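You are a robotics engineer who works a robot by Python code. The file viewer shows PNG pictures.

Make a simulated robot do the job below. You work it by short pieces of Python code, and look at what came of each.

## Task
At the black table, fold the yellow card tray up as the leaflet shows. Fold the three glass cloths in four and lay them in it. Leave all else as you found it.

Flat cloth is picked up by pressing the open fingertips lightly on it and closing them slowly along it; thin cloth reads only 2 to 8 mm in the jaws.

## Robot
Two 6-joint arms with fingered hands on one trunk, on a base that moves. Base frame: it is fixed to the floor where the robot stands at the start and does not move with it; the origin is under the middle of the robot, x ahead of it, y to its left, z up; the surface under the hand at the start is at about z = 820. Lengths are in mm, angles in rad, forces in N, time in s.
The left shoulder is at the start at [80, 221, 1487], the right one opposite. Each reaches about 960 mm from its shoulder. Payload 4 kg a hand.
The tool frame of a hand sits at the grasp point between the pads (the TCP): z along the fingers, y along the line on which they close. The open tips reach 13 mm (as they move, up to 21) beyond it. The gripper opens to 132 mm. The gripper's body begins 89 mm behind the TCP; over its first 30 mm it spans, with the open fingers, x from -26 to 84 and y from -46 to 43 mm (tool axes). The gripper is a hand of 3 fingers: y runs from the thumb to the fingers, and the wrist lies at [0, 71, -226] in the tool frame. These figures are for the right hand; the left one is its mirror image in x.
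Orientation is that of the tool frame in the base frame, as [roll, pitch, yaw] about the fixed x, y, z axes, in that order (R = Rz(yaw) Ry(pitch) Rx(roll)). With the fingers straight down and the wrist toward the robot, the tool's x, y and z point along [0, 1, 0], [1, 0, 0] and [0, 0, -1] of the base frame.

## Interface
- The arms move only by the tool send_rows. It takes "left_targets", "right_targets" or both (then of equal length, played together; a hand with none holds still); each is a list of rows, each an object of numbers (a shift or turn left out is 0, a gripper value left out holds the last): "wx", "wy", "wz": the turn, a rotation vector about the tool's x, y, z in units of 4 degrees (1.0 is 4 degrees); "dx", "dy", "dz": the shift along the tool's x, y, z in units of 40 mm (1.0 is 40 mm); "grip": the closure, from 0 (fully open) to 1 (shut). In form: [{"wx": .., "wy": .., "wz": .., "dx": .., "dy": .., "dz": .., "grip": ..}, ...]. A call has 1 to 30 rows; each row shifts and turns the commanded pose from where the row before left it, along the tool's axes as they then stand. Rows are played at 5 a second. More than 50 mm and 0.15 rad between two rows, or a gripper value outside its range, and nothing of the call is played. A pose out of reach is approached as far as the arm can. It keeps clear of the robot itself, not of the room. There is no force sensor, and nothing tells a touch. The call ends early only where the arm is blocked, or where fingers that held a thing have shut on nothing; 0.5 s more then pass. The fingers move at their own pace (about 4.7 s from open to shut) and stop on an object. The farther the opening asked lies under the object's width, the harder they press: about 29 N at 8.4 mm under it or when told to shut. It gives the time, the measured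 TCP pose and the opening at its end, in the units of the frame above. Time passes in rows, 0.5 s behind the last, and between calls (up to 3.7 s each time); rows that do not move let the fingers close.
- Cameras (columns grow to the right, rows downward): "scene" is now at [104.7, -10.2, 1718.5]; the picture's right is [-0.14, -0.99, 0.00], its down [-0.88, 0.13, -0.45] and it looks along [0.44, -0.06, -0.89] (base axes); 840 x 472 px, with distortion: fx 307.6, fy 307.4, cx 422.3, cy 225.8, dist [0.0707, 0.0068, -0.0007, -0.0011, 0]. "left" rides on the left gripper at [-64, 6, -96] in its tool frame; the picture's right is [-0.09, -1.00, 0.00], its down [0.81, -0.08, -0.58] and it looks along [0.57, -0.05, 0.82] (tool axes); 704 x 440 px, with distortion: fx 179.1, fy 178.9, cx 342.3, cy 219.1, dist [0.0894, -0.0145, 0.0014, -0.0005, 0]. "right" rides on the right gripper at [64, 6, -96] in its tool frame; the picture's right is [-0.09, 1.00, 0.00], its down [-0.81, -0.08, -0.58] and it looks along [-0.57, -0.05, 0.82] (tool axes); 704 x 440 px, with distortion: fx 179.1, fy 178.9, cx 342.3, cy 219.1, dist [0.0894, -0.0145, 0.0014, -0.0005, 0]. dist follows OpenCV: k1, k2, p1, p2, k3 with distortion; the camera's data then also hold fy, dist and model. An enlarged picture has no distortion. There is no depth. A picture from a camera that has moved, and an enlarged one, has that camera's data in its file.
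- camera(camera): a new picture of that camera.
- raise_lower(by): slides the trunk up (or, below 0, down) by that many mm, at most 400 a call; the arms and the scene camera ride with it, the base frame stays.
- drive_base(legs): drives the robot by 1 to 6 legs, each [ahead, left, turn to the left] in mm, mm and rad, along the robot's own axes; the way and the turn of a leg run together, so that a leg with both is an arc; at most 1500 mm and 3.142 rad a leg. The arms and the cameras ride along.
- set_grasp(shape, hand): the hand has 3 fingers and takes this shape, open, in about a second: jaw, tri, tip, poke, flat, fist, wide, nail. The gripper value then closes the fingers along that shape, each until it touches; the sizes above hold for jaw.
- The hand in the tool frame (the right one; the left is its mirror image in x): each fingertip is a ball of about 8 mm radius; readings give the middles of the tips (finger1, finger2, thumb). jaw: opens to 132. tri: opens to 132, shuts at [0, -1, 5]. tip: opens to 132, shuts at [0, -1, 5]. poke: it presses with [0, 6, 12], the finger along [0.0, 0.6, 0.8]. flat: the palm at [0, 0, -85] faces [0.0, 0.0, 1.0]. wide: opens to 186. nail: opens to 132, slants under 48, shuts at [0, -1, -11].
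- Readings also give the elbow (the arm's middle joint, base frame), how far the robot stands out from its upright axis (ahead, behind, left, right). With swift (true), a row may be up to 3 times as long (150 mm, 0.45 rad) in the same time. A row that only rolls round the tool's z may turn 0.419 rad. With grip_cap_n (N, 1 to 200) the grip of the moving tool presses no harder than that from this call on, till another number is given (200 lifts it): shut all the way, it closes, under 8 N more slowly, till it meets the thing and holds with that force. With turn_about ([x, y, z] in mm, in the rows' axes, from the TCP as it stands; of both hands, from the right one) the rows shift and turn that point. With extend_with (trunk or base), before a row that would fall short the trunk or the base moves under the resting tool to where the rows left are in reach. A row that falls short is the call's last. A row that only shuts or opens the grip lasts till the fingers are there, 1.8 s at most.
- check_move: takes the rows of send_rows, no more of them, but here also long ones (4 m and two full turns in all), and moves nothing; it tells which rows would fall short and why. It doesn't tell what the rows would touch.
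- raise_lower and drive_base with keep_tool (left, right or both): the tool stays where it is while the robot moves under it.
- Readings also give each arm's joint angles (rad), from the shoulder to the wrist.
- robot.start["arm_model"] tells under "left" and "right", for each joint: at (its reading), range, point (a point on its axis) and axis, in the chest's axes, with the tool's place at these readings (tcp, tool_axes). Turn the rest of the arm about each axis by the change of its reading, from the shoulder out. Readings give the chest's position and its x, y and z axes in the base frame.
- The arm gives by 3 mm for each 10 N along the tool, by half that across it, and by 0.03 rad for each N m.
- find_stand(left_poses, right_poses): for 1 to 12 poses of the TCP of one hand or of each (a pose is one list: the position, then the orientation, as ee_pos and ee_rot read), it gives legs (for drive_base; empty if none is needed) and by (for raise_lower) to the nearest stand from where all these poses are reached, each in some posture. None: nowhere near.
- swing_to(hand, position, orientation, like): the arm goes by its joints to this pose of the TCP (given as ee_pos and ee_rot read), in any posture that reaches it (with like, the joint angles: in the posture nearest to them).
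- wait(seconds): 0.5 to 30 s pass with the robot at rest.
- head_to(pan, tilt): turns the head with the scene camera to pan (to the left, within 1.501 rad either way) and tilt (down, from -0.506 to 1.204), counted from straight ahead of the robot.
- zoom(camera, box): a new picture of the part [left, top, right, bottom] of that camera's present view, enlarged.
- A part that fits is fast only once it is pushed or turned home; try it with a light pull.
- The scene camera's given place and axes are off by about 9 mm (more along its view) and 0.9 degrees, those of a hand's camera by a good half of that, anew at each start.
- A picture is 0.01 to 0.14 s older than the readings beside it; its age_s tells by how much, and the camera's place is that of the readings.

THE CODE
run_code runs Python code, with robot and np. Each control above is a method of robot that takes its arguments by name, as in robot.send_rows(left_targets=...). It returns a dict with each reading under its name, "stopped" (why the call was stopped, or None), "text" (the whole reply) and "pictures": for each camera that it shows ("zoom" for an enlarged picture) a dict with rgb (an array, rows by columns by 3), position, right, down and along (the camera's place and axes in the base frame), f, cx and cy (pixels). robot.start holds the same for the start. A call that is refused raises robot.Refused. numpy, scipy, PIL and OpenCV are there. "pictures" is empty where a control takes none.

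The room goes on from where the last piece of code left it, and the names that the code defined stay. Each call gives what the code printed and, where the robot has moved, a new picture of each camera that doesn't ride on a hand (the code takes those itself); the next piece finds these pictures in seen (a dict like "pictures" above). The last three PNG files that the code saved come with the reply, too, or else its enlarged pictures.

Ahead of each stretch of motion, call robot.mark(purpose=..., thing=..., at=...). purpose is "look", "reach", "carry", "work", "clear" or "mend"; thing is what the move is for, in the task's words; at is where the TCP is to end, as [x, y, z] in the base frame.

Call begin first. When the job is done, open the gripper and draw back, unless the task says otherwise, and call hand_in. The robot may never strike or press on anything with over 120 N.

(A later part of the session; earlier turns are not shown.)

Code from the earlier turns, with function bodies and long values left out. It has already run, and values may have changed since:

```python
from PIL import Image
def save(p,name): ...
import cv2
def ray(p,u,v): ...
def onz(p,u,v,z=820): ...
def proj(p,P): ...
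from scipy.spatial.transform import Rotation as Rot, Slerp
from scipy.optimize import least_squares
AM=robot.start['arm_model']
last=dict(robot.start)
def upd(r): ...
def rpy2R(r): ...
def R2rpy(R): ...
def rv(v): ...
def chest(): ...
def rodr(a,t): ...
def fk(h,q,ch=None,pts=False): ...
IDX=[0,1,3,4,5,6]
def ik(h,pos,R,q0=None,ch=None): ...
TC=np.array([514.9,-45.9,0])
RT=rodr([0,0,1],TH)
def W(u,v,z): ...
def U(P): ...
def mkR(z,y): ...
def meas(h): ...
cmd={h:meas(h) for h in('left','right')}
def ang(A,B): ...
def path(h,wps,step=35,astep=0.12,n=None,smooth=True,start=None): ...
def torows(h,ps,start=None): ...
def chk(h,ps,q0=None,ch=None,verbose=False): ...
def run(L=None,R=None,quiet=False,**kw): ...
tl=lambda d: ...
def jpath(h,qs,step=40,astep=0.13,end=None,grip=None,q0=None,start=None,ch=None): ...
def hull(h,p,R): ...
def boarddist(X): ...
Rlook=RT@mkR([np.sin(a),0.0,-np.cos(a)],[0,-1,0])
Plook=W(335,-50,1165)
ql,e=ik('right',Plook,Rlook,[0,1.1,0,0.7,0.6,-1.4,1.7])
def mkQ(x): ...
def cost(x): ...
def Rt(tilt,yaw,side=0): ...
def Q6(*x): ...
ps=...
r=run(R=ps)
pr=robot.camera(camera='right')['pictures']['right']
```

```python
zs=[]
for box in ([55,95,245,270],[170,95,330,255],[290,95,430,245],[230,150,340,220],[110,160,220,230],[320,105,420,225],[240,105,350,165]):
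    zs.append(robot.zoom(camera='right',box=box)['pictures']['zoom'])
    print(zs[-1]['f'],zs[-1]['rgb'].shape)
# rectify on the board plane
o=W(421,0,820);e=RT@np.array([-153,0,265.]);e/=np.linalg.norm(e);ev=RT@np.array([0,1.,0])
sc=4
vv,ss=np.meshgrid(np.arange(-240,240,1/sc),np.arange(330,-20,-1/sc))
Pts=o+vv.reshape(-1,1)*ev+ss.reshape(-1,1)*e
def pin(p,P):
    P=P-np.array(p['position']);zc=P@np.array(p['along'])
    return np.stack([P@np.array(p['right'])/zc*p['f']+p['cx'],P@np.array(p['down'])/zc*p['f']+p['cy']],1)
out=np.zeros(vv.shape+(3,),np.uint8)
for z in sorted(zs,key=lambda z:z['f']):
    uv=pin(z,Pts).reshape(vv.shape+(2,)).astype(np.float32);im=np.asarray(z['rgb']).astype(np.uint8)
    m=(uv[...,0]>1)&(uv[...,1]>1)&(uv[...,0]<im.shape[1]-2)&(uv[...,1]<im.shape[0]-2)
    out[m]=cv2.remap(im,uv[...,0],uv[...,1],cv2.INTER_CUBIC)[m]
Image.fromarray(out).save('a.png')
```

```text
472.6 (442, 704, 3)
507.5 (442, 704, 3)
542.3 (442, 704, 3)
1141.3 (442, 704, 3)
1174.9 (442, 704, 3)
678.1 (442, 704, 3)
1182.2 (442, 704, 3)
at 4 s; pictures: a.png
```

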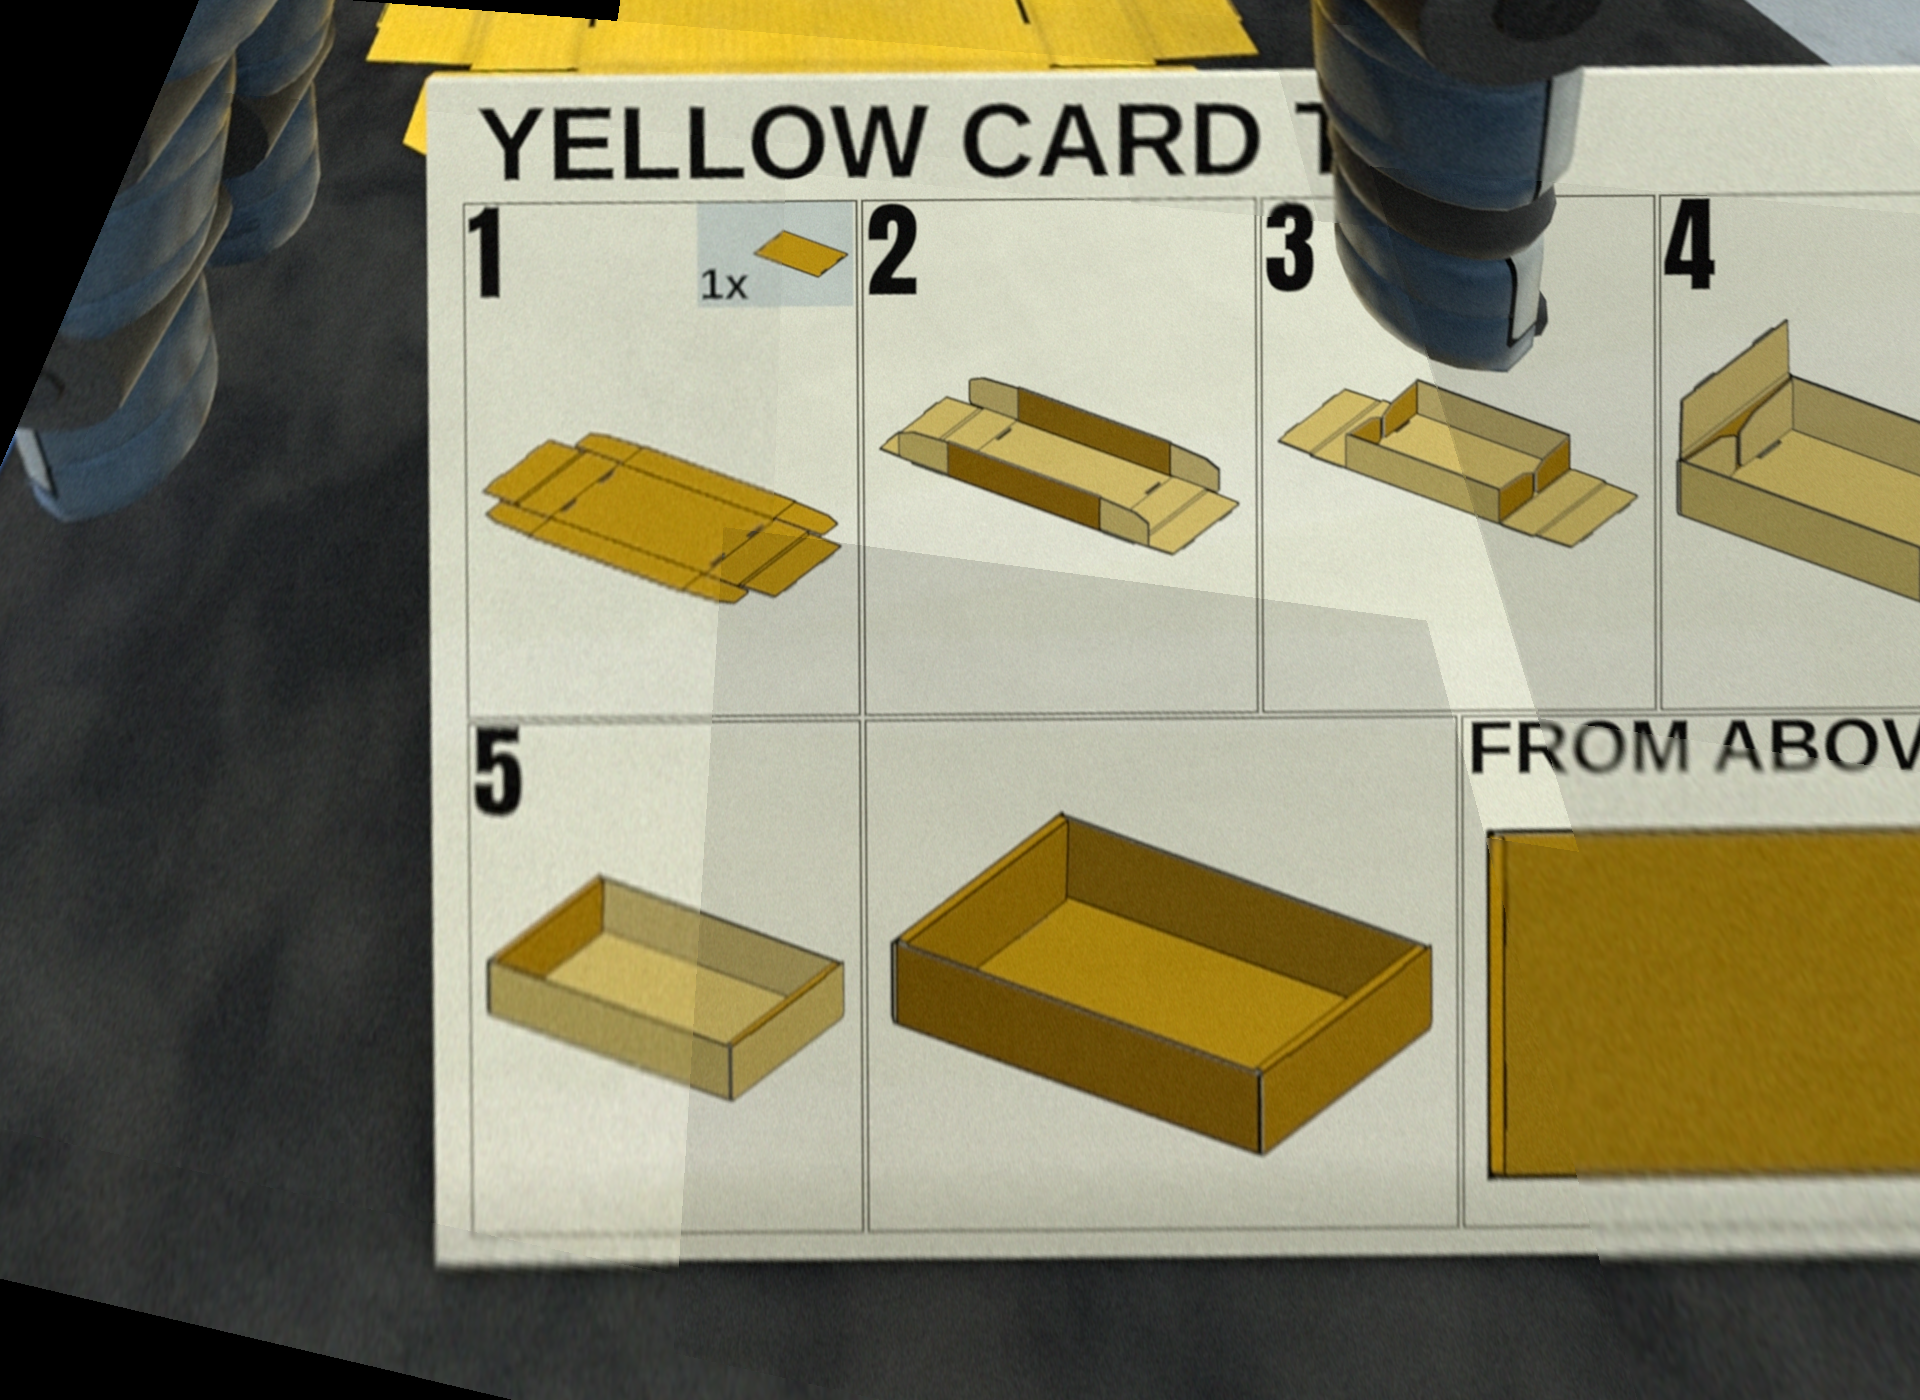

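```python
def boarddist(X):
    o=np.array([421,0,820.]);e=np.array([-153,0,265.]);Le=np.linalg.norm(e);e/=Le
    d=X-o;s=np.clip(d@e,0,Le);v=np.clip(d[:,1],-135,297)
    return np.linalg.norm(d-s[:,None]*e-v[:,None]*np.array([0,1,0]),axis=1)
def zoom(cam,box,name=None):
    z=robot.zoom(camera=cam,box=[int(round(b)) for b in box])['pictures']['zoom']
    if name: save(z,name)
    return z
def cam(c,name=None):
    p=robot.camera(camera=c)['pictures'][c]
    if name: save(p,name)
    return p
Image.fromarray(np.asarray(zoom('right',[100,110,260,230])['rgb'])[::-1,::-1].astype(np.uint8)).save('a.png')
zl1=zoom('left',[300,100,420,175],'b.png')
zl2=zoom('left',[410,110,570,210],'c.png')
```

```text
at 4 s; pictures: a.png, b.png, c.png
```

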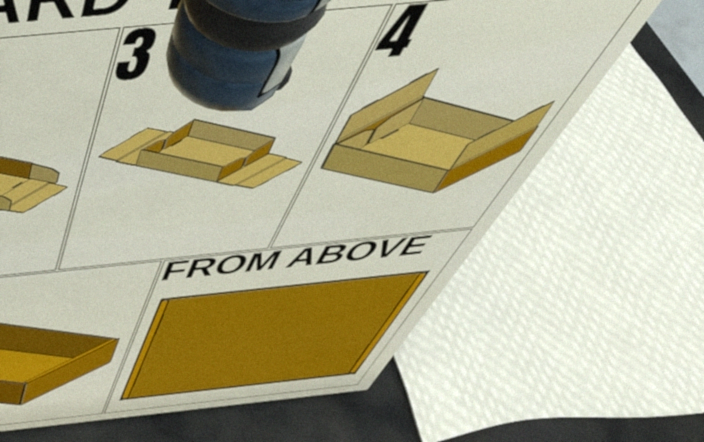

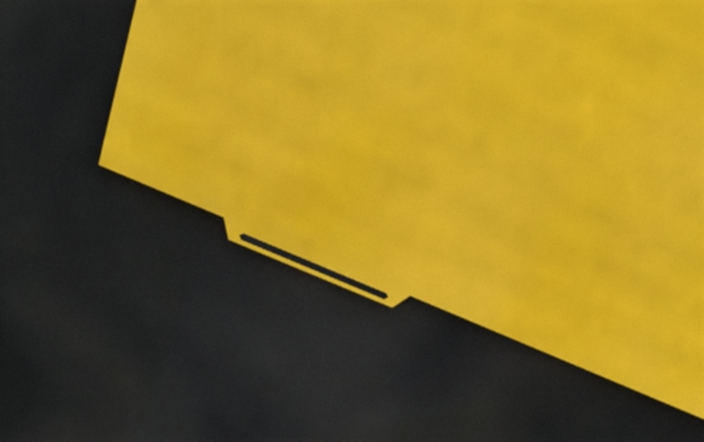

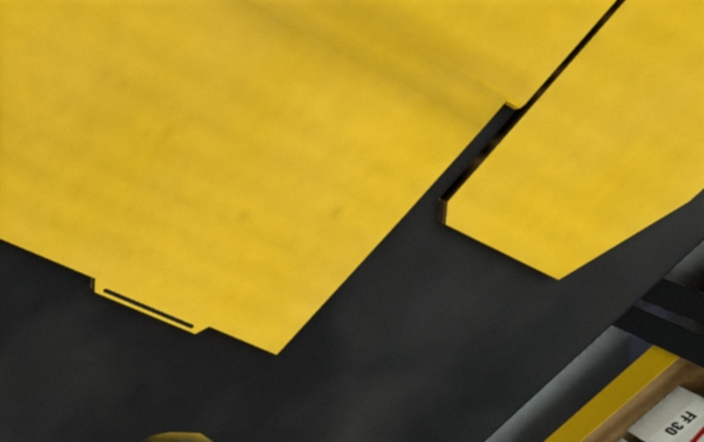

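```python
def rect(pics,u0,u1,v0,v1,z=823,sc=2.5,grid=50,name=None):
    vv,uu=np.meshgrid(np.arange(v1,v0,-1/sc),np.arange(u1,u0,-1/sc))
    P=TC+np.stack([uu.ravel(),vv.ravel(),np.full(uu.size,z)],1)@RT.T
    out=np.zeros(uu.shape+(3,),np.uint8)
    for p in sorted(pics,key=lambda z:z['f']):
        uv=(proj(p,P) if p.get('dist') is not None else pin(p,P)).reshape(uu.shape+(2,)).astype(np.float32);im=np.asarray(p['rgb']).astype(np.uint8)
        zc=((P-np.array(p['position']))@np.array(p['along'])).reshape(uu.shape)
        m=(uv[...,0]>1)&(uv[...,1]>1)&(uv[...,0]<im.shape[1]-2)&(uv[...,1]<im.shape[0]-2)&(zc>5)
        out[m]=cv2.remap(im,uv[...,0],uv[...,1],cv2.INTER_CUBIC)[m]
    if grid:
        ov=out.copy()
        for u in range(int(np.ceil(u0/grid))*grid,int(u1)+1,grid):
            y=int(round((u1-u)*sc));cv2.line(ov,(0,y),(ov.shape[1],y),(0,120,255),1);cv2.putText(out,str(u),(2,y-3),0,0.45,(255,60,60),1);cv2.putText(ov,str(u),(2,y-3),0,0.45,(255,60,60),1)
        for v in range(int(np.ceil(v0/grid))*grid,int(v1)+1,grid):
            x=int(round((v1-v)*sc));cv2.line(ov,(x,0),(x,ov.shape[0]),(0,120,255),1);cv2.putText(out,str(v),(x+2,12),0,0.45,(255,60,60),1);cv2.putText(ov,str(v),(x+2,12),0,0.45,(255,60,60),1)
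        out=cv2.addWeighted(out,0.6,ov,0.4,0)
    if name: Image.fromarray(out).save(name)
    return out
def tiles(c,box,nx,ny):
    x0,y0,x1,y1=box;w=(x1-x0)/nx;hh=(y1-y0)/ny
    return [zoom(c,[x0+i*w-3,y0+j*hh-3,x0+(i+1)*w+3,y0+(j+1)*hh+3]) for i in range(nx) for j in range(ny)]
ts=tiles('scene',[305,175,520,305],2,2)
rect(ts,-200,200,-320,320,name='a.png')
tl_=tiles('left',[240,4,700,200],3,2)
rect(tl_,-200,200,100,320,name='b.png',sc=2.5)
rect([cam('scene')]+tiles('scene',[220,95,660,325],2,2),-220,520,-720,580,sc=1.3,grid=100,name='c.png');
```

```text
at 4 s; pictures: a.png, b.png, c.png
```

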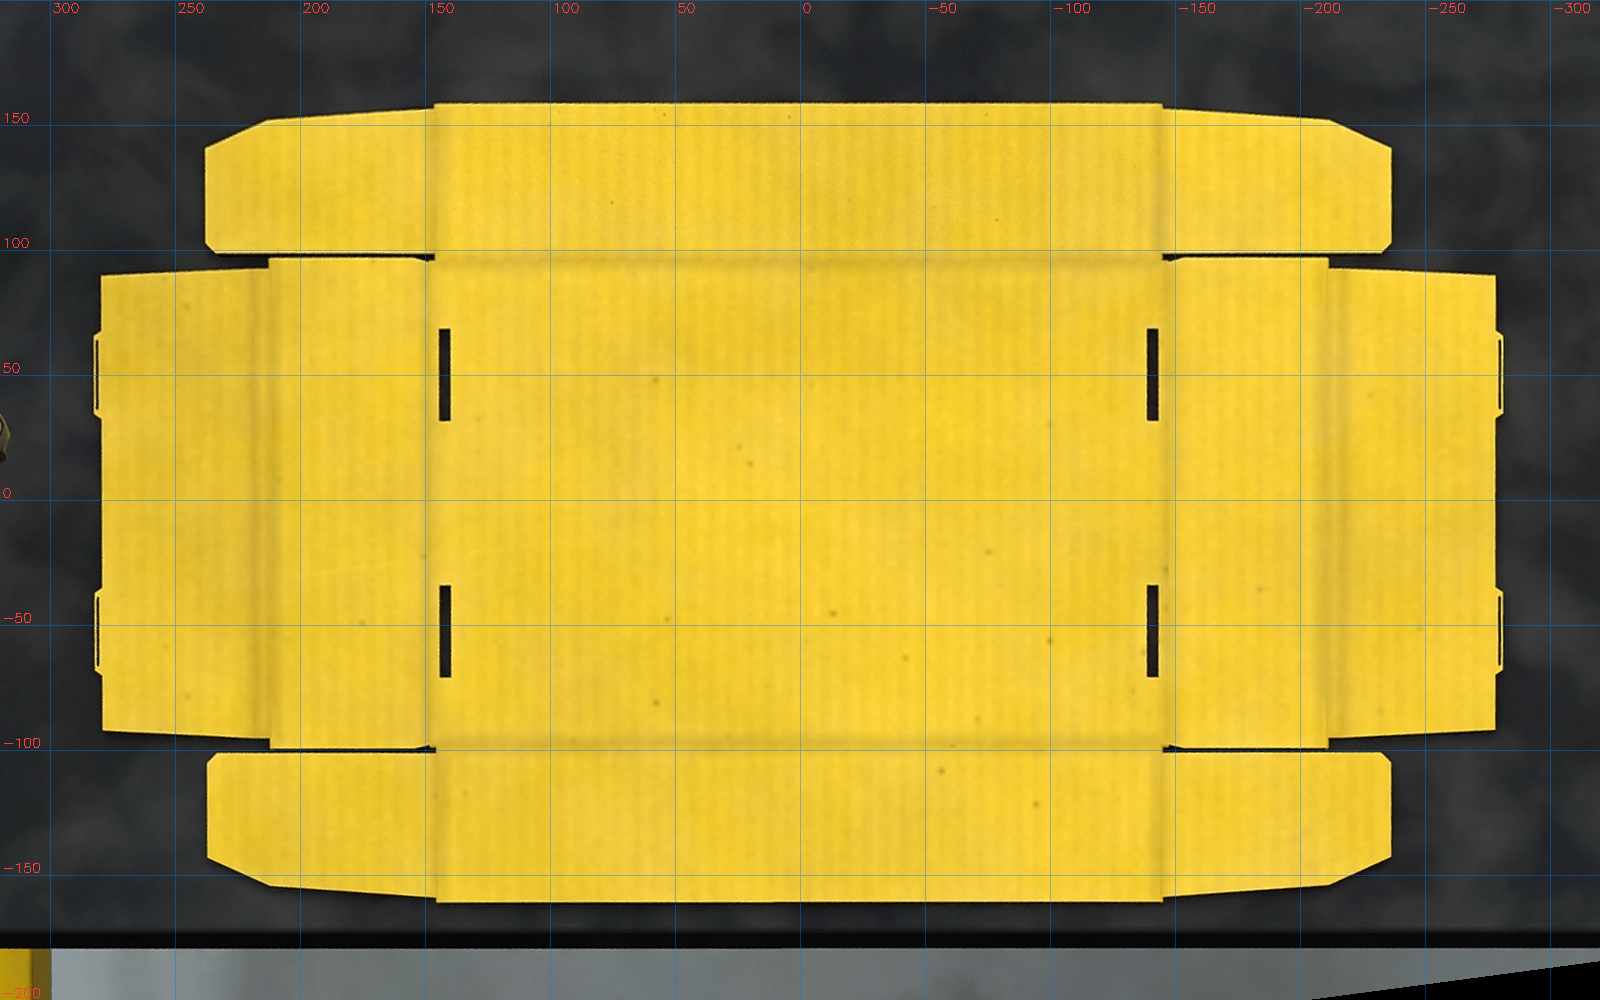

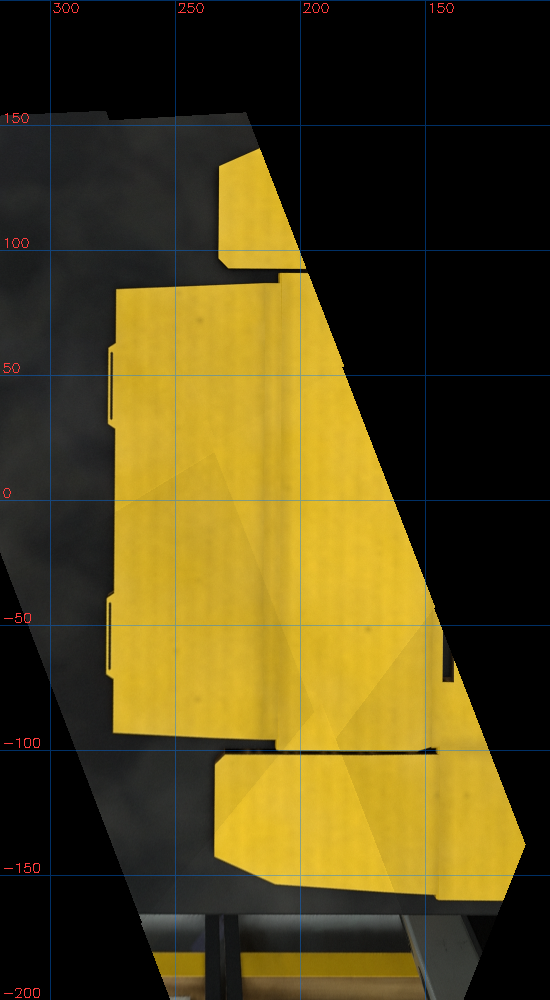

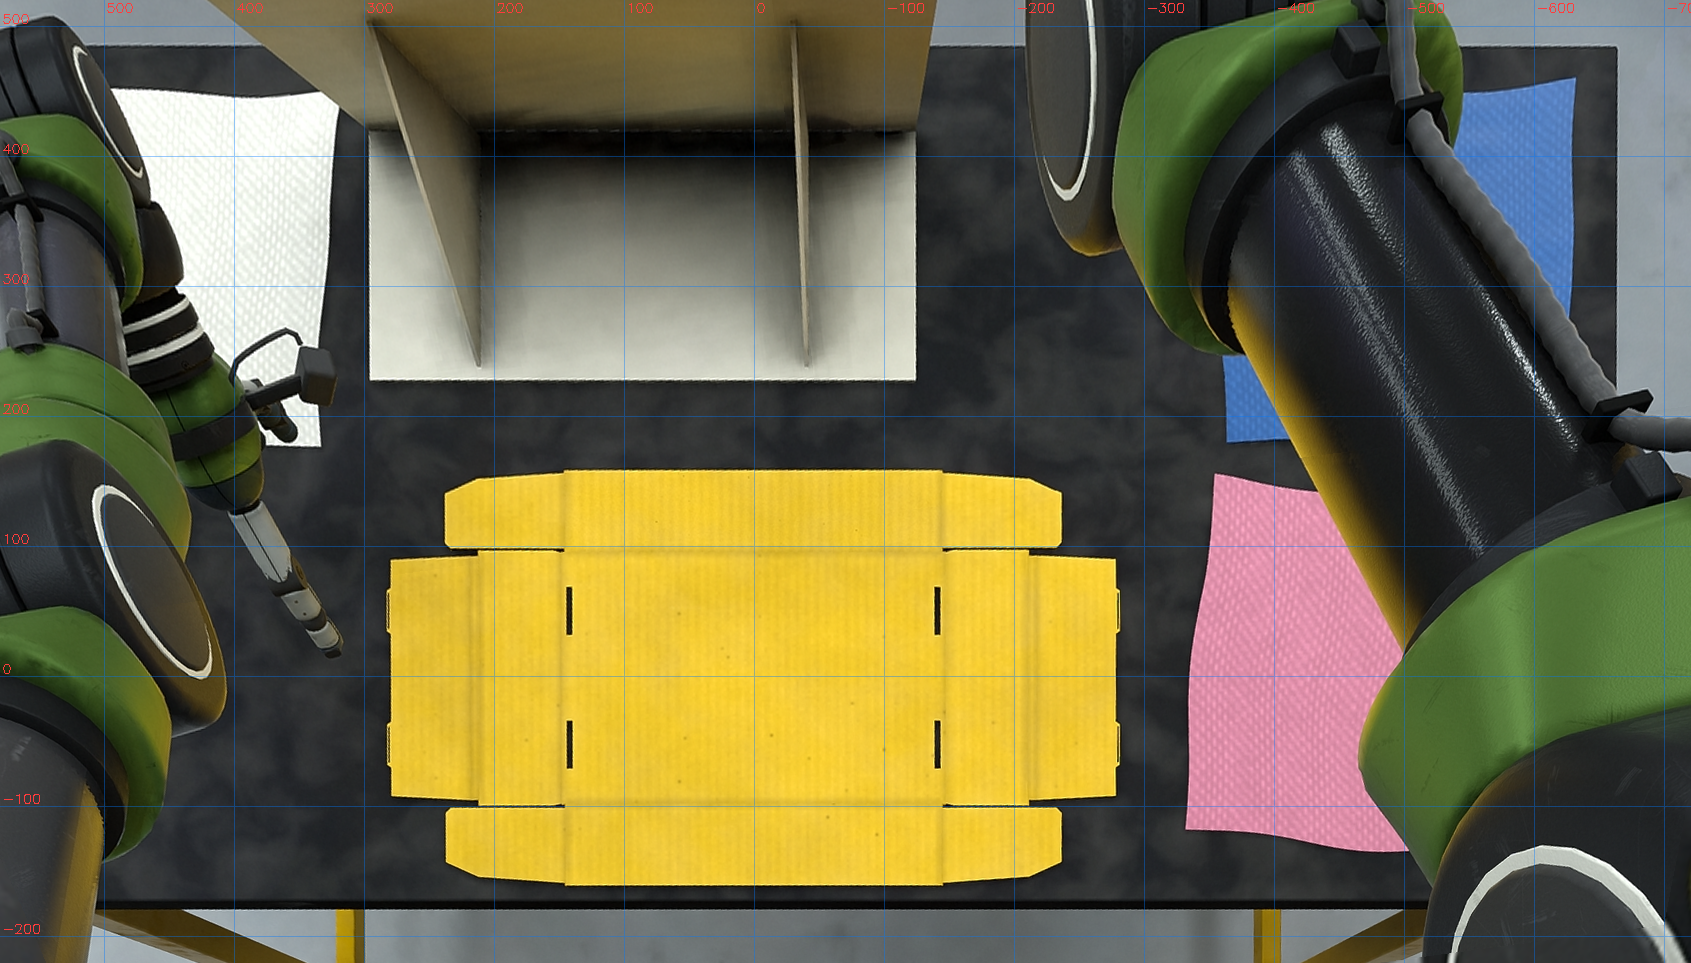

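```python
zoom('scene',[395,0,500,90],'a.png')
a=zoom('right',[160,170,280,290]);b=zoom('right',[410,140,570,280])
Image.fromarray(np.hstack([a['rgb'],b['rgb']]).astype(np.uint8)).save('b.png')
zoom('scene',[255,130,375,230],'c.png')
```

```text
at 4 s; pictures: a.png, b.png, c.png
```

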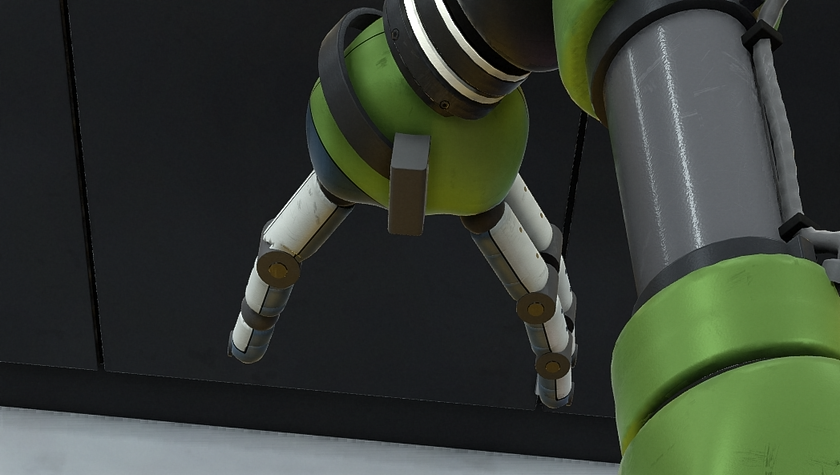

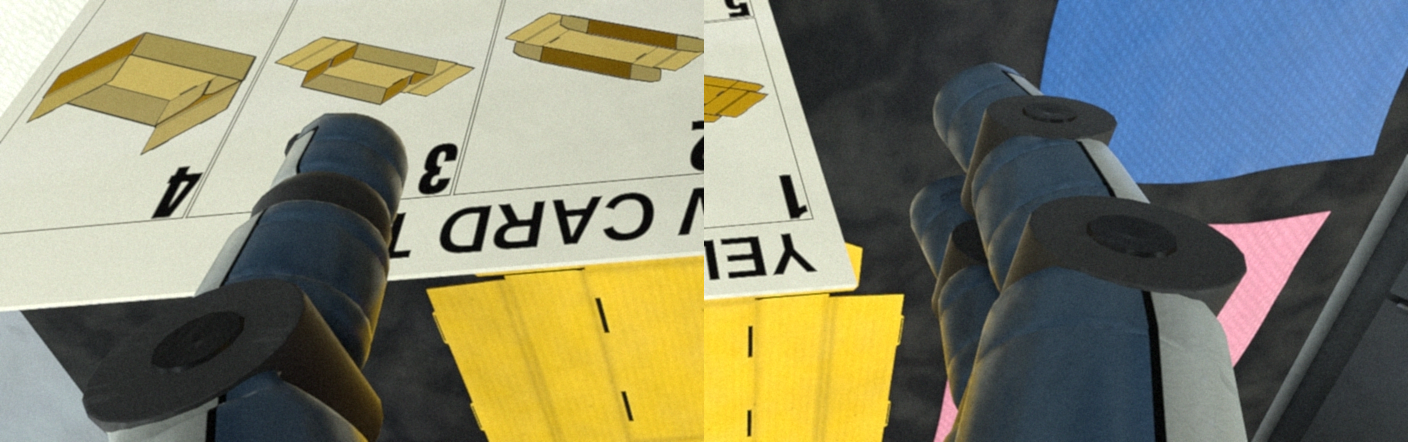

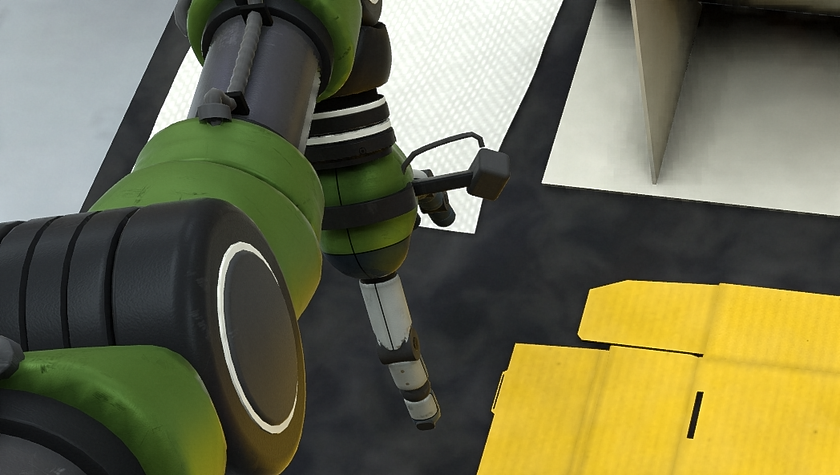

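```python
def stand(u,v,dz=0,hd=0):
    R=RT@rodr([0,0,1],np.radians(hd))
    return (W(u,v,1487+dz)+R@np.array([8,0,0.]),R@rodr([0,1,0],0.004))
def ikm(h,p,R,ch,seeds=None):
    best=None;rg=np.array(AM[h]['range'])
    for s in seeds or [(0,0.6,0.9,0.6,-1.4,1.6),(0,0.6,0.9,-0.6,-1.4,-1.6),(0,0.6,0.9,0,-1.8,0),(0,0.6,0.9,0.4,-0.8,2.7),(0,0.6,0.9,-0.4,-0.8,-2.7)]:
        q,e=ik(h,p,R,Q6(*s),ch);m=np.minimum(q-rg[:,0],rg[:,1]-q)[IDX].min()
        if best is None or (round(e,1),-m)<(round(best[1],1),-best[2]): best=(q,e,m)
    return best
keys=[('hold','left',(-30,80,836),Rt(0,90,-10)),
('near0','right',(-200,-60,805),Rt(30,-90)),('near1','right',(-110,-60,880),Rt(10,-90)),
('far0','right',(115,-100,825),Rt(-8,0)),('far-180','right',(115,-100,825),Rt(-15,-180)),('far-160','right',(115,-100,825),Rt(-15,-160)),('far+180','right',(115,-40,825),Rt(-15,180)),
('ear','right',(-150,-215,855),Rt(0,-90)),('ear2','right',(90,-215,855),Rt(0,-90)),
('end0','right',(-30,-270,828),Rt(0,-90,15)),('end1','right',(-30,-130,960),Rt(0,-90,15)),('end2','right',(-30,-140,850),Rt(0,-90,0))]
for st in [(-500,0,0),(-500,0,-100),(-460,0,0),(-460,0,80)]:
    print(st);ch=stand(*st)
    for n,h,p,R in keys:
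        q,e,m=ikm(h,W(*p),R,ch);print('  ',n,np.round(q[IDX],2).tolist(),'err %.0f margin %.2f'%(e,m))
zc=zoom('scene',[220,220,640,420])
for z in (0,100,150,200,250): print(z,U(onz(zc,165,222,z)),U(onz(zc,632,287,z)),'bar',U(onz(zc,400,243,z)),'base',onz(zc,400,288,z))
```

```text
(-500, 0, 0)
   hold [-0.08, 0.04, 1.45, -2.26, 1.45, -1.59] err 0 margin 0.56
   near0 [-0.71, -0.57, 1.8, 0.56, -0.47, 1.68] err 0 margin 0.58
   near1 [-0.32, -0.26, 1.91, 0.63, -1.29, 1.76] err 0 margin 0.66
   far0 [-0.19, 0.85, 0.21, 0.14, -1.73, 0.16] err 43 margin 0.18
   far-180 [-0.23, 0.5, 0.85, -0.12, -0.92, -2.86] err 0 margin 0.14
   far-160 [-0.18, 0.5, 0.85, 0.19, -0.91, 2.92] err 0 margin 0.08
   far+180 [-0.33, 0.57, 0.72, -0.18, -0.88, -2.72] err 0 margin 0.28
   ear [0.24, -0.28, 1.86, -2.46, 1.73, -1.75] err 0 margin 0.28
   ear2 [0.13, 0.38, 1.08, 0.69, -1.57, 1.41] err 0 margin 0.43
   end0 [0.43, 0.15, 1.25, -2.27, 1.81, -1.96] err 0 margin 0.20
   end1 [0.09, 0.03, 1.79, -2.15, 1.78, -1.42] err 0 margin 0.22
   end2 [-0.03, 0.02, 1.55, 0.7, -1.56, 1.59] err 0 margin 0.45
(-500, 0, -100)
   hold [-0.08, 0.02, 1.75, 0.87, -1.64, 1.78] err 0 margin 0.37
   near0 [-0.71, -0.66, 2.14, 0.38, -0.7, 1.89] err 0 margin 0.42
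   near1 [-0.32, -0.23, 2.17, 0.6, -1.54, 1.94] err 0 margin 0.39
   far0 [-0.19, 0.97, 0.21, 0.15, -1.98, 0.19] err 8 margin 0.03
   far-180 [-0.23, 0.44, 1.24, -0.1, -1.25, -2.9] err 0 margin 0.10
   far-160 [-0.18, 0.43, 1.24, 0.16, -1.24, 2.99] err 0 margin 0.02
   far+180 [-0.33, 0.49, 1.16, -0.15, -1.23, -2.79] err 0 margin 0.21
   ear [0.24, -0.27, 2.14, 0.74, -1.95, 1.59] err 0 margin 0.06
   ear2 [0.13, 0.37, 1.4, -2.43, 1.8, -1.54] err 0 margin 0.20
   end0 [0.43, 0.12, 1.59, -2.18, 2.0, -1.71] err 0 margin 0.01
   end1 [0.09, 0.1, 2.0, 1.06, -1.94, 1.98] err 0 margin 0.07
   end2 [-0.03, 0.03, 1.83, 0.72, -1.78, 1.78] err 0 margin 0.23
(-460, 0, 0)
   hold [-0.09, -0.07, 1.56, -2.27, 1.45, -1.57] err 0 margin 0.56
   near0 [-0.94, -0.64, 1.82, 0.19, -0.35, 2.17] err 0 margin 0.52
   near1 [-0.37, -0.36, 1.98, 0.62, -1.24, 1.79] err 0 margin 0.58
   far0 [-0.2, 0.83, 0.21, 0.15, -1.78, 0.17] err 22 margin 0.18
   far-180 [-0.24, 0.35, 1.07, -0.12, -1.0, -2.85] err 0 margin 0.15
   far-160 [-0.2, 0.35, 1.08, 0.17, -0.99, 2.96] err 0 margin 0.04
   far+180 [-0.36, 0.41, 0.98, -0.18, -0.99, -2.72] err 0 margin 0.29
   ear [0.28, -0.38, 1.93, 0.68, -1.73, 1.34] err 0 margin 0.27
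   ear2 [0.14, 0.26, 1.27, -2.45, 1.62, -1.71] err 0 margin 0.38
   end0 [0.47, 0.05, 1.37, -2.27, 1.86, -1.97] err 0 margin 0.15
   end1 [0.1, -0.08, 1.9, 0.99, -1.8, 1.72] err 0 margin 0.21
   end2 [-0.03, -0.09, 1.67, 0.7, -1.56, 1.6] err 0 margin 0.45
(-460, 0, 80)
   hold [-0.09, -0.0, 1.24, 0.92, -1.29, 1.37] err 0 margin 0.71
   near0 [-0.94, -0.52, 1.5, 0.45, -0.15, 1.9] err 0 margin 0.64
   near1 [-0.37, -0.33, 1.72, 0.68, -1.06, 1.64] err 0 margin 0.83
   far0 [-0.2, 0.73, 0.21, 0.15, -1.56, 0.15] err 56 margin 0.18
   far-180 [-0.24, 0.51, 0.57, -0.17, -0.65, -2.78] err 0 margin 0.22
   far-160 [-0.2, 0.5, 0.57, 0.24, -0.65, 2.86] err 0 margin 0.14
   far+180 [-0.36, 0.69, 0.21, -0.31, -0.51, -2.54] err 1 margin 0.18
   ear [0.28, -0.33, 1.66, 0.67, -1.56, 1.2] err 0 margin 0.45
   ear2 [0.14, 0.34, 0.9, 0.7, -1.41, 1.26] err 0 margin 0.60
   end0 [0.47, 0.15, 1.0, -2.32, 1.67, -2.18] err 0 margin 0.33
   end1 [0.1, -0.08, 1.67, -2.18, 1.67, -1.61] err 0 margin 0.34
   end2 [-0.03, -0.04, 1.38, 0.71, -1.38, 1.44] err 0 margin 0.63
0 [-149.2  598.9    0. ] [-150.2 -628.4    0. ] bar [-120.5  -28.1    0. ] base [281.5 -24.6   0. ]
100 [-164.1  559.6  100. ] [-165.  -596.3  100. ] bar [-137.   -30.9  100. ] base [271.2 -23.7 100. ]
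150 [-171.5  539.9  150. ] [-172.4 -580.2  150. ] bar [-145.2  -32.3  150. ] base [266.1 -23.3 150. ]
200 [-178.9  520.3  200. ] [-179.7 -564.2  200. ] bar [-153.5  -33.7  200. ] base [261.  -22.8 200. ]
250 [-186.3  500.6  250. ] [-187.1 -548.1  250. ] bar [-161.7  -35.1  250. ] base [255.8 -22.4 250. ]
at 4 s; pictures: 052_zoom.png
```

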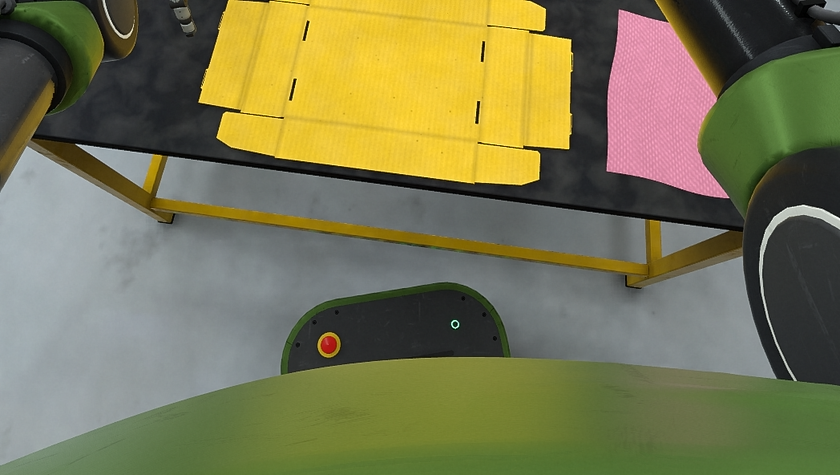

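```python
ST=(-480,-30,0);ch=stand(*ST)
def ikh(h,p,R,seed,ch=None):
    q,e=ik(h,p,R,Q6(*seed),ch);rg=np.array(AM[h]['range']);m=np.minimum(q-rg[:,0],rg[:,1]-q)[IDX].min()
    print(h,U(p),np.round(q[IDX],2).tolist(),'err %.1f margin %.2f'%(e,m));return q
qR=ikh('right',W(-10,-62,915),Rt(0,-90),(0,0.2,1.5,0.7,-1.5,1.7),ch)
qL=ikh('left',W(-205,100,880),Rt(30,0),(-0.3,-0.3,1.9,0,-1.5,0),ch)
ikh('left',W(-195,100,810),Rt(30,0),(-0.3,-0.3,1.9,0,-1.5,0),ch)
ikh('left',W(-90,100,880),Rt(25,0),(-0.3,-0.3,1.9,0,-1.5,0),ch)
for y,s in((170,0),(170,10),(170,-10),(180,10),(180,-10)):
    ikh('left',W(115,110,825),Rt(-15,y,s),(0,0.5,0.9,-0.3,-0.9,-2.8),ch)
psR=jpath('right',[Q6(-0.05,0.62,1.45,0.66,-1.75,1.9),qR])
psL=jpath('left',[qL],step=25)
chk('right',psR);chk('left',psL)
for p,R,g in psR: print('R',U(p),boarddist(hull('right',p,R)).min().round())
for p,R,g in psL: print('L',U(p),hull('left',p,R)[:,2].min().round())
```

```text
right [-10. -62. 915.] [-0.3, 0.07, 1.69, 0.66, -1.53, 1.91] err 0.0 margin 0.48
left [-205.  100.  880.] [-0.57, -0.58, 2.14, 0.09, -1.71, 0.58] err 0.0 margin 0.30
left [-195.  100.  810.] [-0.54, -0.52, 1.9, 0.09, -1.53, 0.53] err 0.0 margin 0.48
left [-90. 100. 880.] [-0.32, -0.24, 1.92, 0.09, -1.93, 0.34] err 0.0 margin 0.08
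left [115. 110. 825.] [-0.18, 0.39, 1.02, -0.08, -0.96, -3.0] err 24.8 margin 0.00
left [115. 110. 825.] [-0.23, 0.42, 0.96, -0.21, -0.98, -3.0] err 7.9 margin 0.00
left [115. 110. 825.] [-0.13, 0.35, 1.07, 0.05, -0.94, -3.0] err 41.8 margin 0.00
left [115. 110. 825.] [-0.24, 0.43, 0.95, -0.3, -1.0, -2.83] err 0.0 margin 0.18
left [115. 110. 825.] [-0.1, 0.37, 1.04, 0.09, -0.96, -3.0] err 10.5 margin 0.00
right rows 12 ik err 0.0 margin 0.27 max dq 0.26 end q [-0.3, 0.07, 1.69, 0.66, -1.53, 1.91]
left rows 19 ik err 0.0 margin 0.08 max dq 0.11 end q [-0.57, -0.58, 2.14, 0.09, -1.71, 0.58]
R [ 299.   -48.7 1176.8] 86.0
R [ 262.6  -42.9 1161.1] 67.0
R [ 230.2  -37.5 1138.2] 51.0
R [ 199.9  -33.4 1112.3] 56.0
R [ 170.5  -28.8 1085.6] 82.0
R [ 140.8  -21.7 1059.6] 95.0
R [ 110.6  -14.1 1034.4] 96.0
R [  79.8   -7.2 1009.7] 112.0
R [ 48.4  -1.8 985.5] 138.0
R [ 16.4   1.6 961.6] 170.0
R [-16.1   2.5 938.1] 205.0
R [-48.8   0.8 915. ] 242.0
L [ 45.4 280.8 898.2] 886.0
L [ 39.4 264.7 880.4] 866.0
L [ 31.1 248.4 863.7] 847.0
L [ 20.7 232.  848.3] 829.0
L [  8.1 215.8 834.5] 813.0
L [ -6.8 199.9 822.5] 798.0
L [-23.7 184.7 812.5] 786.0
L [-42.6 170.4 804.9] 776.0
L [-63.  157.2 799.7] 768.0
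L [-84.8 145.4 797.1] 763.0
L [-107.4  135.   797.1] 761.0
L [-130.6  126.2  799.8] 761.0
L [-153.9  118.9  805. ] 765.0
L [-177.   113.2  812.6] 770.0
L [-199.6  108.9  822.4] 778.0
L [-221.4  106.   834.3] 788.0
L [-242.2  104.2  848. ] 800.0
L [-262.   103.5  863.3] 814.0
L [-280.6  103.6  880. ] 829.0
at 4 s; pictures: none, as the robot has not moved
```

```python
def softik(h,pos,R,q0,ch=None,w=25,mg=0.06):
    rg=np.array(AM[h]['range'])[IDX]+np.array([mg,-mg]);rg[2,0]=0.3
    def f(x):
        q=np.zeros(7);q[IDX]=x;p,Rt_=fk(h,q,ch)
        return np.r_[p-pos,w*Rot.from_matrix(Rt_@R.T).as_rotvec()]
    s=least_squares(f,np.clip(np.array(q0)[IDX],rg[:,0]+1e-3,rg[:,1]-1e-3),bounds=(rg[:,0],rg[:,1]),max_nfev=80)
    return Q6(*s.x)
def softpath(h,wps,k=5,step=38,astep=0.12,grip=None,q0=None):
    ps=path(h,wps,n=k);q=np.array(last[h+'_joint angles'] if q0 is None else q0);qs=[]
    for p,R,g in ps: q=softik(h,p,R,q);qs.append(q)
    return jpath(h,qs,step=step,astep=astep,end=ps[-1][:2],grip=grip,q0=q0)
def retime(ps,N,h):
    P=np.array([cmd[h][0]]+[p[0] for p in ps]);sl=Slerp(np.arange(len(P)),Rot.from_matrix(np.array([cmd[h][1]]+[p[1] for p in ps])))
    out=[]
    for t in np.linspace(0,len(ps),N+1)[1:]:
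        out.append((np.array([np.interp(t,np.arange(len(P)),P[:,k]) for k in range(3)]),sl([t]).as_matrix()[0],ps[min(len(ps)-1,int(np.ceil(t-1e-9))-1)][2]))
    return out
qL=ikh('left',W(-205,100,885),Rt(32,0),(-0.3,-0.3,1.9,0,-1.5,0),ch)
pL,RL=fk('left',qL)
psL=softpath('left',[(pL,RL)],k=4,step=30)
psR=jpath('right',[Q6(-0.05,0.66,1.45,0.66,-1.75,1.9),qR],step=36)
N=max(len(psL),len(psR));psL=retime(psL,N,'left');psR=retime(psR,N,'right')
chk('right',psR);chk('left',psL)
for (p,R,g),(p2,R2,_) in zip(psL,psR): print('L',U(p),hull('left',p,R)[:,2].min().round(),'R',U(p2),boarddist(hull('right',p2,R2)).min().round())
print(robot.check_move(left_targets=torows('left',psL),right_targets=torows('right',psR))['text'])
```

```text
left [-205.  100.  885.] [-0.6, -0.6, 2.16, 0.08, -1.67, 0.6] err 0.0 margin 0.33
right rows 46 ik err 0.0 margin 0.27 max dq 0.09 end q [-0.3, 0.07, 1.69, 0.66, -1.53, 1.91]
left rows 46 ik err 239.1 margin 0.00 max dq 0.44 end q [-0.88, 0.64, 0.03, -0.03, -1.6, 1.18]
L [ 44.2 289.9 911.4] 900.0 R [ 327.8  -49.4 1172.5] 98.0
L [ 37.4 283.3 906.4] 895.0 R [ 320.6  -48.8 1180. ] 99.0
L [ 29.2 276.7 902.2] 892.0 R [ 313.3  -48.2 1187.5] 102.0
L [ 19.9 270.3 899. ] 889.0 R [ 303.9  -46.6 1188.4] 99.0
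L [  9.9 264.4 897. ] 885.0 R [ 293.5  -44.5 1186.6] 94.0
L [ -0.5 259.  896.4] 881.0 R [ 283.1  -42.4 1184.8] 90.0
L [-11.  254.5 897.2] 879.0 R [ 273.3  -40.4 1181.4] 86.0
L [-21.3 251.1 899.5] 877.0 R [ 264.2  -38.5 1175.8] 81.0
L [-31.8 248.  902.4] 875.0 R [ 255.1  -36.6 1170.3] 76.0
L [-45.8 240.6 901.5] 869.0 R [ 246.1  -34.7 1164.6] 71.0
L [-61.4 231.  899. ] 863.0 R [ 237.8  -33.2 1157.7] 66.0
L [-77.6 220.6 896.3] 857.0 R [ 229.6  -31.7 1150.9] 62.0
L [-93.9 210.5 893.9] 852.0 R [ 221.4  -30.2 1144. ] 59.0
L [-110.1  201.4  892.3] 848.0 R [ 213.5  -28.8 1136.7] 58.0
L [-124.6  194.1  892. ] 846.0 R [ 205.8  -27.5 1129.2] 58.0
L [-137.8  188.1  892.5] 845.0 R [ 198.   -26.2 1121.8] 61.0
L [-151.1  182.1  893.1] 846.0 R [ 190.3  -24.7 1114.4] 65.0
L [-166.3  174.3  892.5] 842.0 R [ 182.6  -22.9 1107.1] 70.0
L [-187.4  159.   887.4] 830.0 R [ 174.9  -21.1 1099.7] 76.0
L [-207.3  139.3  877.8] 821.0 R [ 167.1  -19.2 1092.4] 84.0
L [-226.9  119.   868.5] 812.0 R [ 159.3  -17.3 1085.2] 91.0
L [-246.3   98.4  859.9] 805.0 R [ 151.5  -15.3 1078. ] 100.0
L [-265.6   77.5  851.6] 799.0 R [ 143.6  -13.3 1070.8] 107.0
L [-284.8   56.4  843.5] 793.0 R [ 135.7  -11.5 1063.7] 104.0
L [-304.    35.3  835.4] 789.0 R [ 127.7   -9.6 1056.6] 103.0
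L [-323.3   14.5  826.8] 785.0 R [ 119.7   -7.8 1049.5] 102.0
L [-343.    -5.6  817.3] 782.0 R [ 111.7   -6.1 1042.5] 103.0
L [-363.3  -24.1  806.4] 780.0 R [ 103.6   -4.5 1035.5] 105.0
L [-383.1  -38.4  794.1] 777.0 R [  95.4   -2.9 1028.5] 108.0
L [-398.7  -45.8  782.7] 767.0 R [  87.3   -1.5 1021.6] 112.0
L [-411.   -47.8  772.3] 758.0 R [  79.    -0.3 1014.7] 116.0
L [-420.2  -45.5  762.8] 750.0 R [  70.7    0.9 1007.8] 122.0
L [-426.4  -39.6  754.6] 743.0 R [  62.4    2.1 1000.9] 128.0
L [-429.8  -30.7  747.8] 736.0 R [ 54.    2.8 994.1] 135.0
L [-430.   -19.3  742.9] 732.0 R [ 45.6   3.5 987.4] 142.0
L [-427.    -5.9  740.1] 728.0 R [ 37.2   4.3 980.6] 150.0
L [-420.8    8.9  739.9] 727.0 R [ 28.7   4.6 973.9] 158.0
L [-411.4   24.4  742.8] 728.0 R [ 20.2   4.8 967.2] 167.0
L [-399.   40.  749.] 732.0 R [ 11.6   5.  960.5] 176.0
L [-383.8   55.   759. ] 738.0 R [  3.    4.9 953.9] 185.0
L [-366.3   68.8  772.9] 748.0 R [ -5.6   4.5 947.4] 194.0
L [-347.4   80.7  790.9] 761.0 R [-14.2   4.2 940.8] 203.0
L [-328.7   90.   811.8] 776.0 R [-22.8   3.7 934.3] 213.0
L [-311.1   96.7  834.7] 793.0 R [-31.5   2.7 927.8] 222.0
L [-295.   101.1  859.2] 812.0 R [-40.2   1.7 921.4] 232.0
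L [-280.6  103.6  885. ] 832.0 R [-48.8   0.8 915. ] 242.0
Traceback (most recent call last):
  File "code17", line 26, in <module>
    print(robot.check_move(left_targets=torows('left',psL),right_targets=torows('right',psR))['text'])
          ~~~~~~~~~~~~~~~~^^^^^^^^^^^^^^^^^^^^^^^^^^^^^^^^^^^^^^^^^^^^^^^^^^^^^^^^^^^^^^^^^^^
Refused: the rows must be a list of 1 to 30 entries
at 4 s; pictures: none, as the robot has not moved
```

```python
psL=jpath('left',[Q6(-0.08,0.40,1.17,0.02,-1.95,0.1),Q6(-0.28,-0.10,1.80,0.05,-1.90,0.3),qL],step=38)
psR=jpath('right',[Q6(-0.05,0.66,1.45,0.66,-1.75,1.9),qR],step=36)
N=max(len(psL),len(psR));psL=retime(psL,N,'left');psR=retime(psR,N,'right')
chk('right',psR);chk('left',psL)
for (p,R,g),(p2,R2,_) in zip(psL,psR): print('L',U(p),hull('left',p,R)[:,2].min().round(),'R',U(p2),boarddist(hull('right',p2,R2)).min().round())
print(robot.check_move(left_targets=torows('left',psL),right_targets=torows('right',psR))['text'])
```

```text
right rows 14 ik err 0.0 margin 0.27 max dq 0.22 end q [-0.3, 0.07, 1.69, 0.66, -1.53, 1.91]
left rows 14 ik err 0.0 margin 0.05 max dq 0.28 end q [-0.6, -0.6, 2.16, 0.08, -1.67, 0.6]
L [ 54.7 288.8 902.3] 883.0 R [ 311.3  -48.  1189.6] 103.0
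L [ 47.1 270.3 889.7] 862.0 R [ 277.2  -41.3 1183.8] 89.0
L [ 29.2 248.5 881.7] 847.0 R [ 247.3  -35.  1165.6] 72.0
L [  6.6 226.7 878.9] 840.0 R [ 220.2  -29.9 1143. ] 59.0
L [-17.4 205.7 880. ] 837.0 R [ 194.7  -25.7 1118.6] 62.0
L [-42.6 186.4 882.3] 837.0 R [ 169.3  -19.8 1094.5] 81.0
L [-69.3 169.1 884. ] 837.0 R [ 143.6  -13.3 1070.8] 107.0
L [-97.7 154.7 883.5] 835.0 R [ 117.5   -7.2 1047.5] 102.0
L [-126.9  141.9  882.4] 834.0 R [  90.8   -2.  1024.5] 110.0
L [-156.5  130.1  882. ] 832.0 R [  63.6    1.9 1001.9] 127.0
L [-186.6  119.7  882.2] 832.0 R [ 36.    4.4 979.6] 151.0
L [-217.4  111.3  883.1] 831.0 R [  8.    5.1 957.7] 179.0
L [-248.7  105.7  884.1] 832.0 R [-20.3   3.9 936.1] 210.0
L [-280.6  103.6  885. ] 832.0 R [-48.8   0.8 915. ] 242.0
every row is in reach
left fingertips at the last pose, as now bent (base frame): [[335.0, 118.0, 921.0], [335.0, 142.0, 921.0], [208.0, 130.0, 843.0]]
right fingertips at the last pose, as now bent (base frame): [[478.0, -105.0, 911.0], [454.0, -105.0, 911.0], [466.0, 44.0, 912.0]]
at 4 s; pictures: scene
```

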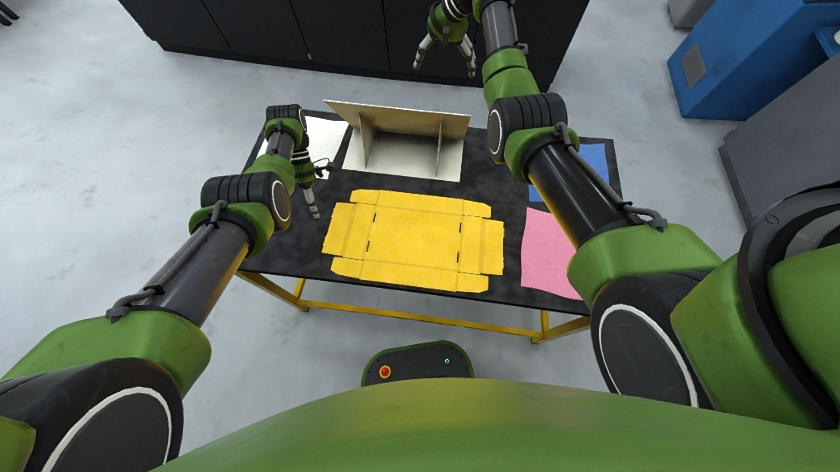

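```python
CAL=[('left',p) for p in tl_]
SC0=ts
qL=ikh('left',W(-205,100,910),Rt(32,0),(-0.3,-0.3,1.9,0,-1.5,0),ch)
psL=jpath('left',[Q6(-0.08,0.42,1.22,0.02,-1.95,0.1),Q6(-0.28,-0.09,1.86,0.05,-1.92,0.3),qL],step=38)
psR=jpath('right',[Q6(-0.05,0.66,1.45,0.66,-1.75,1.9),qR],step=36)
N=max(len(psL),len(psR));psL=retime(psL,N,'left');psR=retime(psR,N,'right')
print([int(hull('left',p,R)[:,2].min()) for p,R,g in psL])
t=robot.check_move(left_targets=torows('left',psL),right_targets=torows('right',psR))['text'];print(t)
if t.startswith('every row') and min(hull('left',p,R)[:,2].min() for p,R,g in psL)>848:
    robot.mark(purpose='reach',thing='yellow card tray',at=psR[-1][0].tolist())
    run(L=psL,R=psR)
    pl=cam('left','a.png');pr=cam('right','b.png')
```

```text
left [-205.  100.  910.] [-0.6, -0.61, 2.23, 0.08, -1.74, 0.61] err 0.0 margin 0.26
[893, 881, 870, 864, 862, 861, 860, 858, 856, 855, 854, 855, 855, 857]
every row is in reach
left fingertips at the last pose, as now bent (base frame): [[335.0, 119.0, 946.0], [335.0, 143.0, 946.0], [209.0, 131.0, 868.0]]
right fingertips at the last pose, as now bent (base frame): [[478.0, -105.0, 911.0], [454.0, -105.0, 911.0], [466.0, 44.0, 912.0]]
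left t 8.6 at [-283.6  103.2  911.2] err [-3.  -0.4  1.2] ang 0.003 w 132.0
right t 8.6 at [-51.2   1.2 916.3] err [-2.3  0.4  1.3] ang 0.002 w 132.0
at 9 s; pictures: scene, a.png, b.png
```

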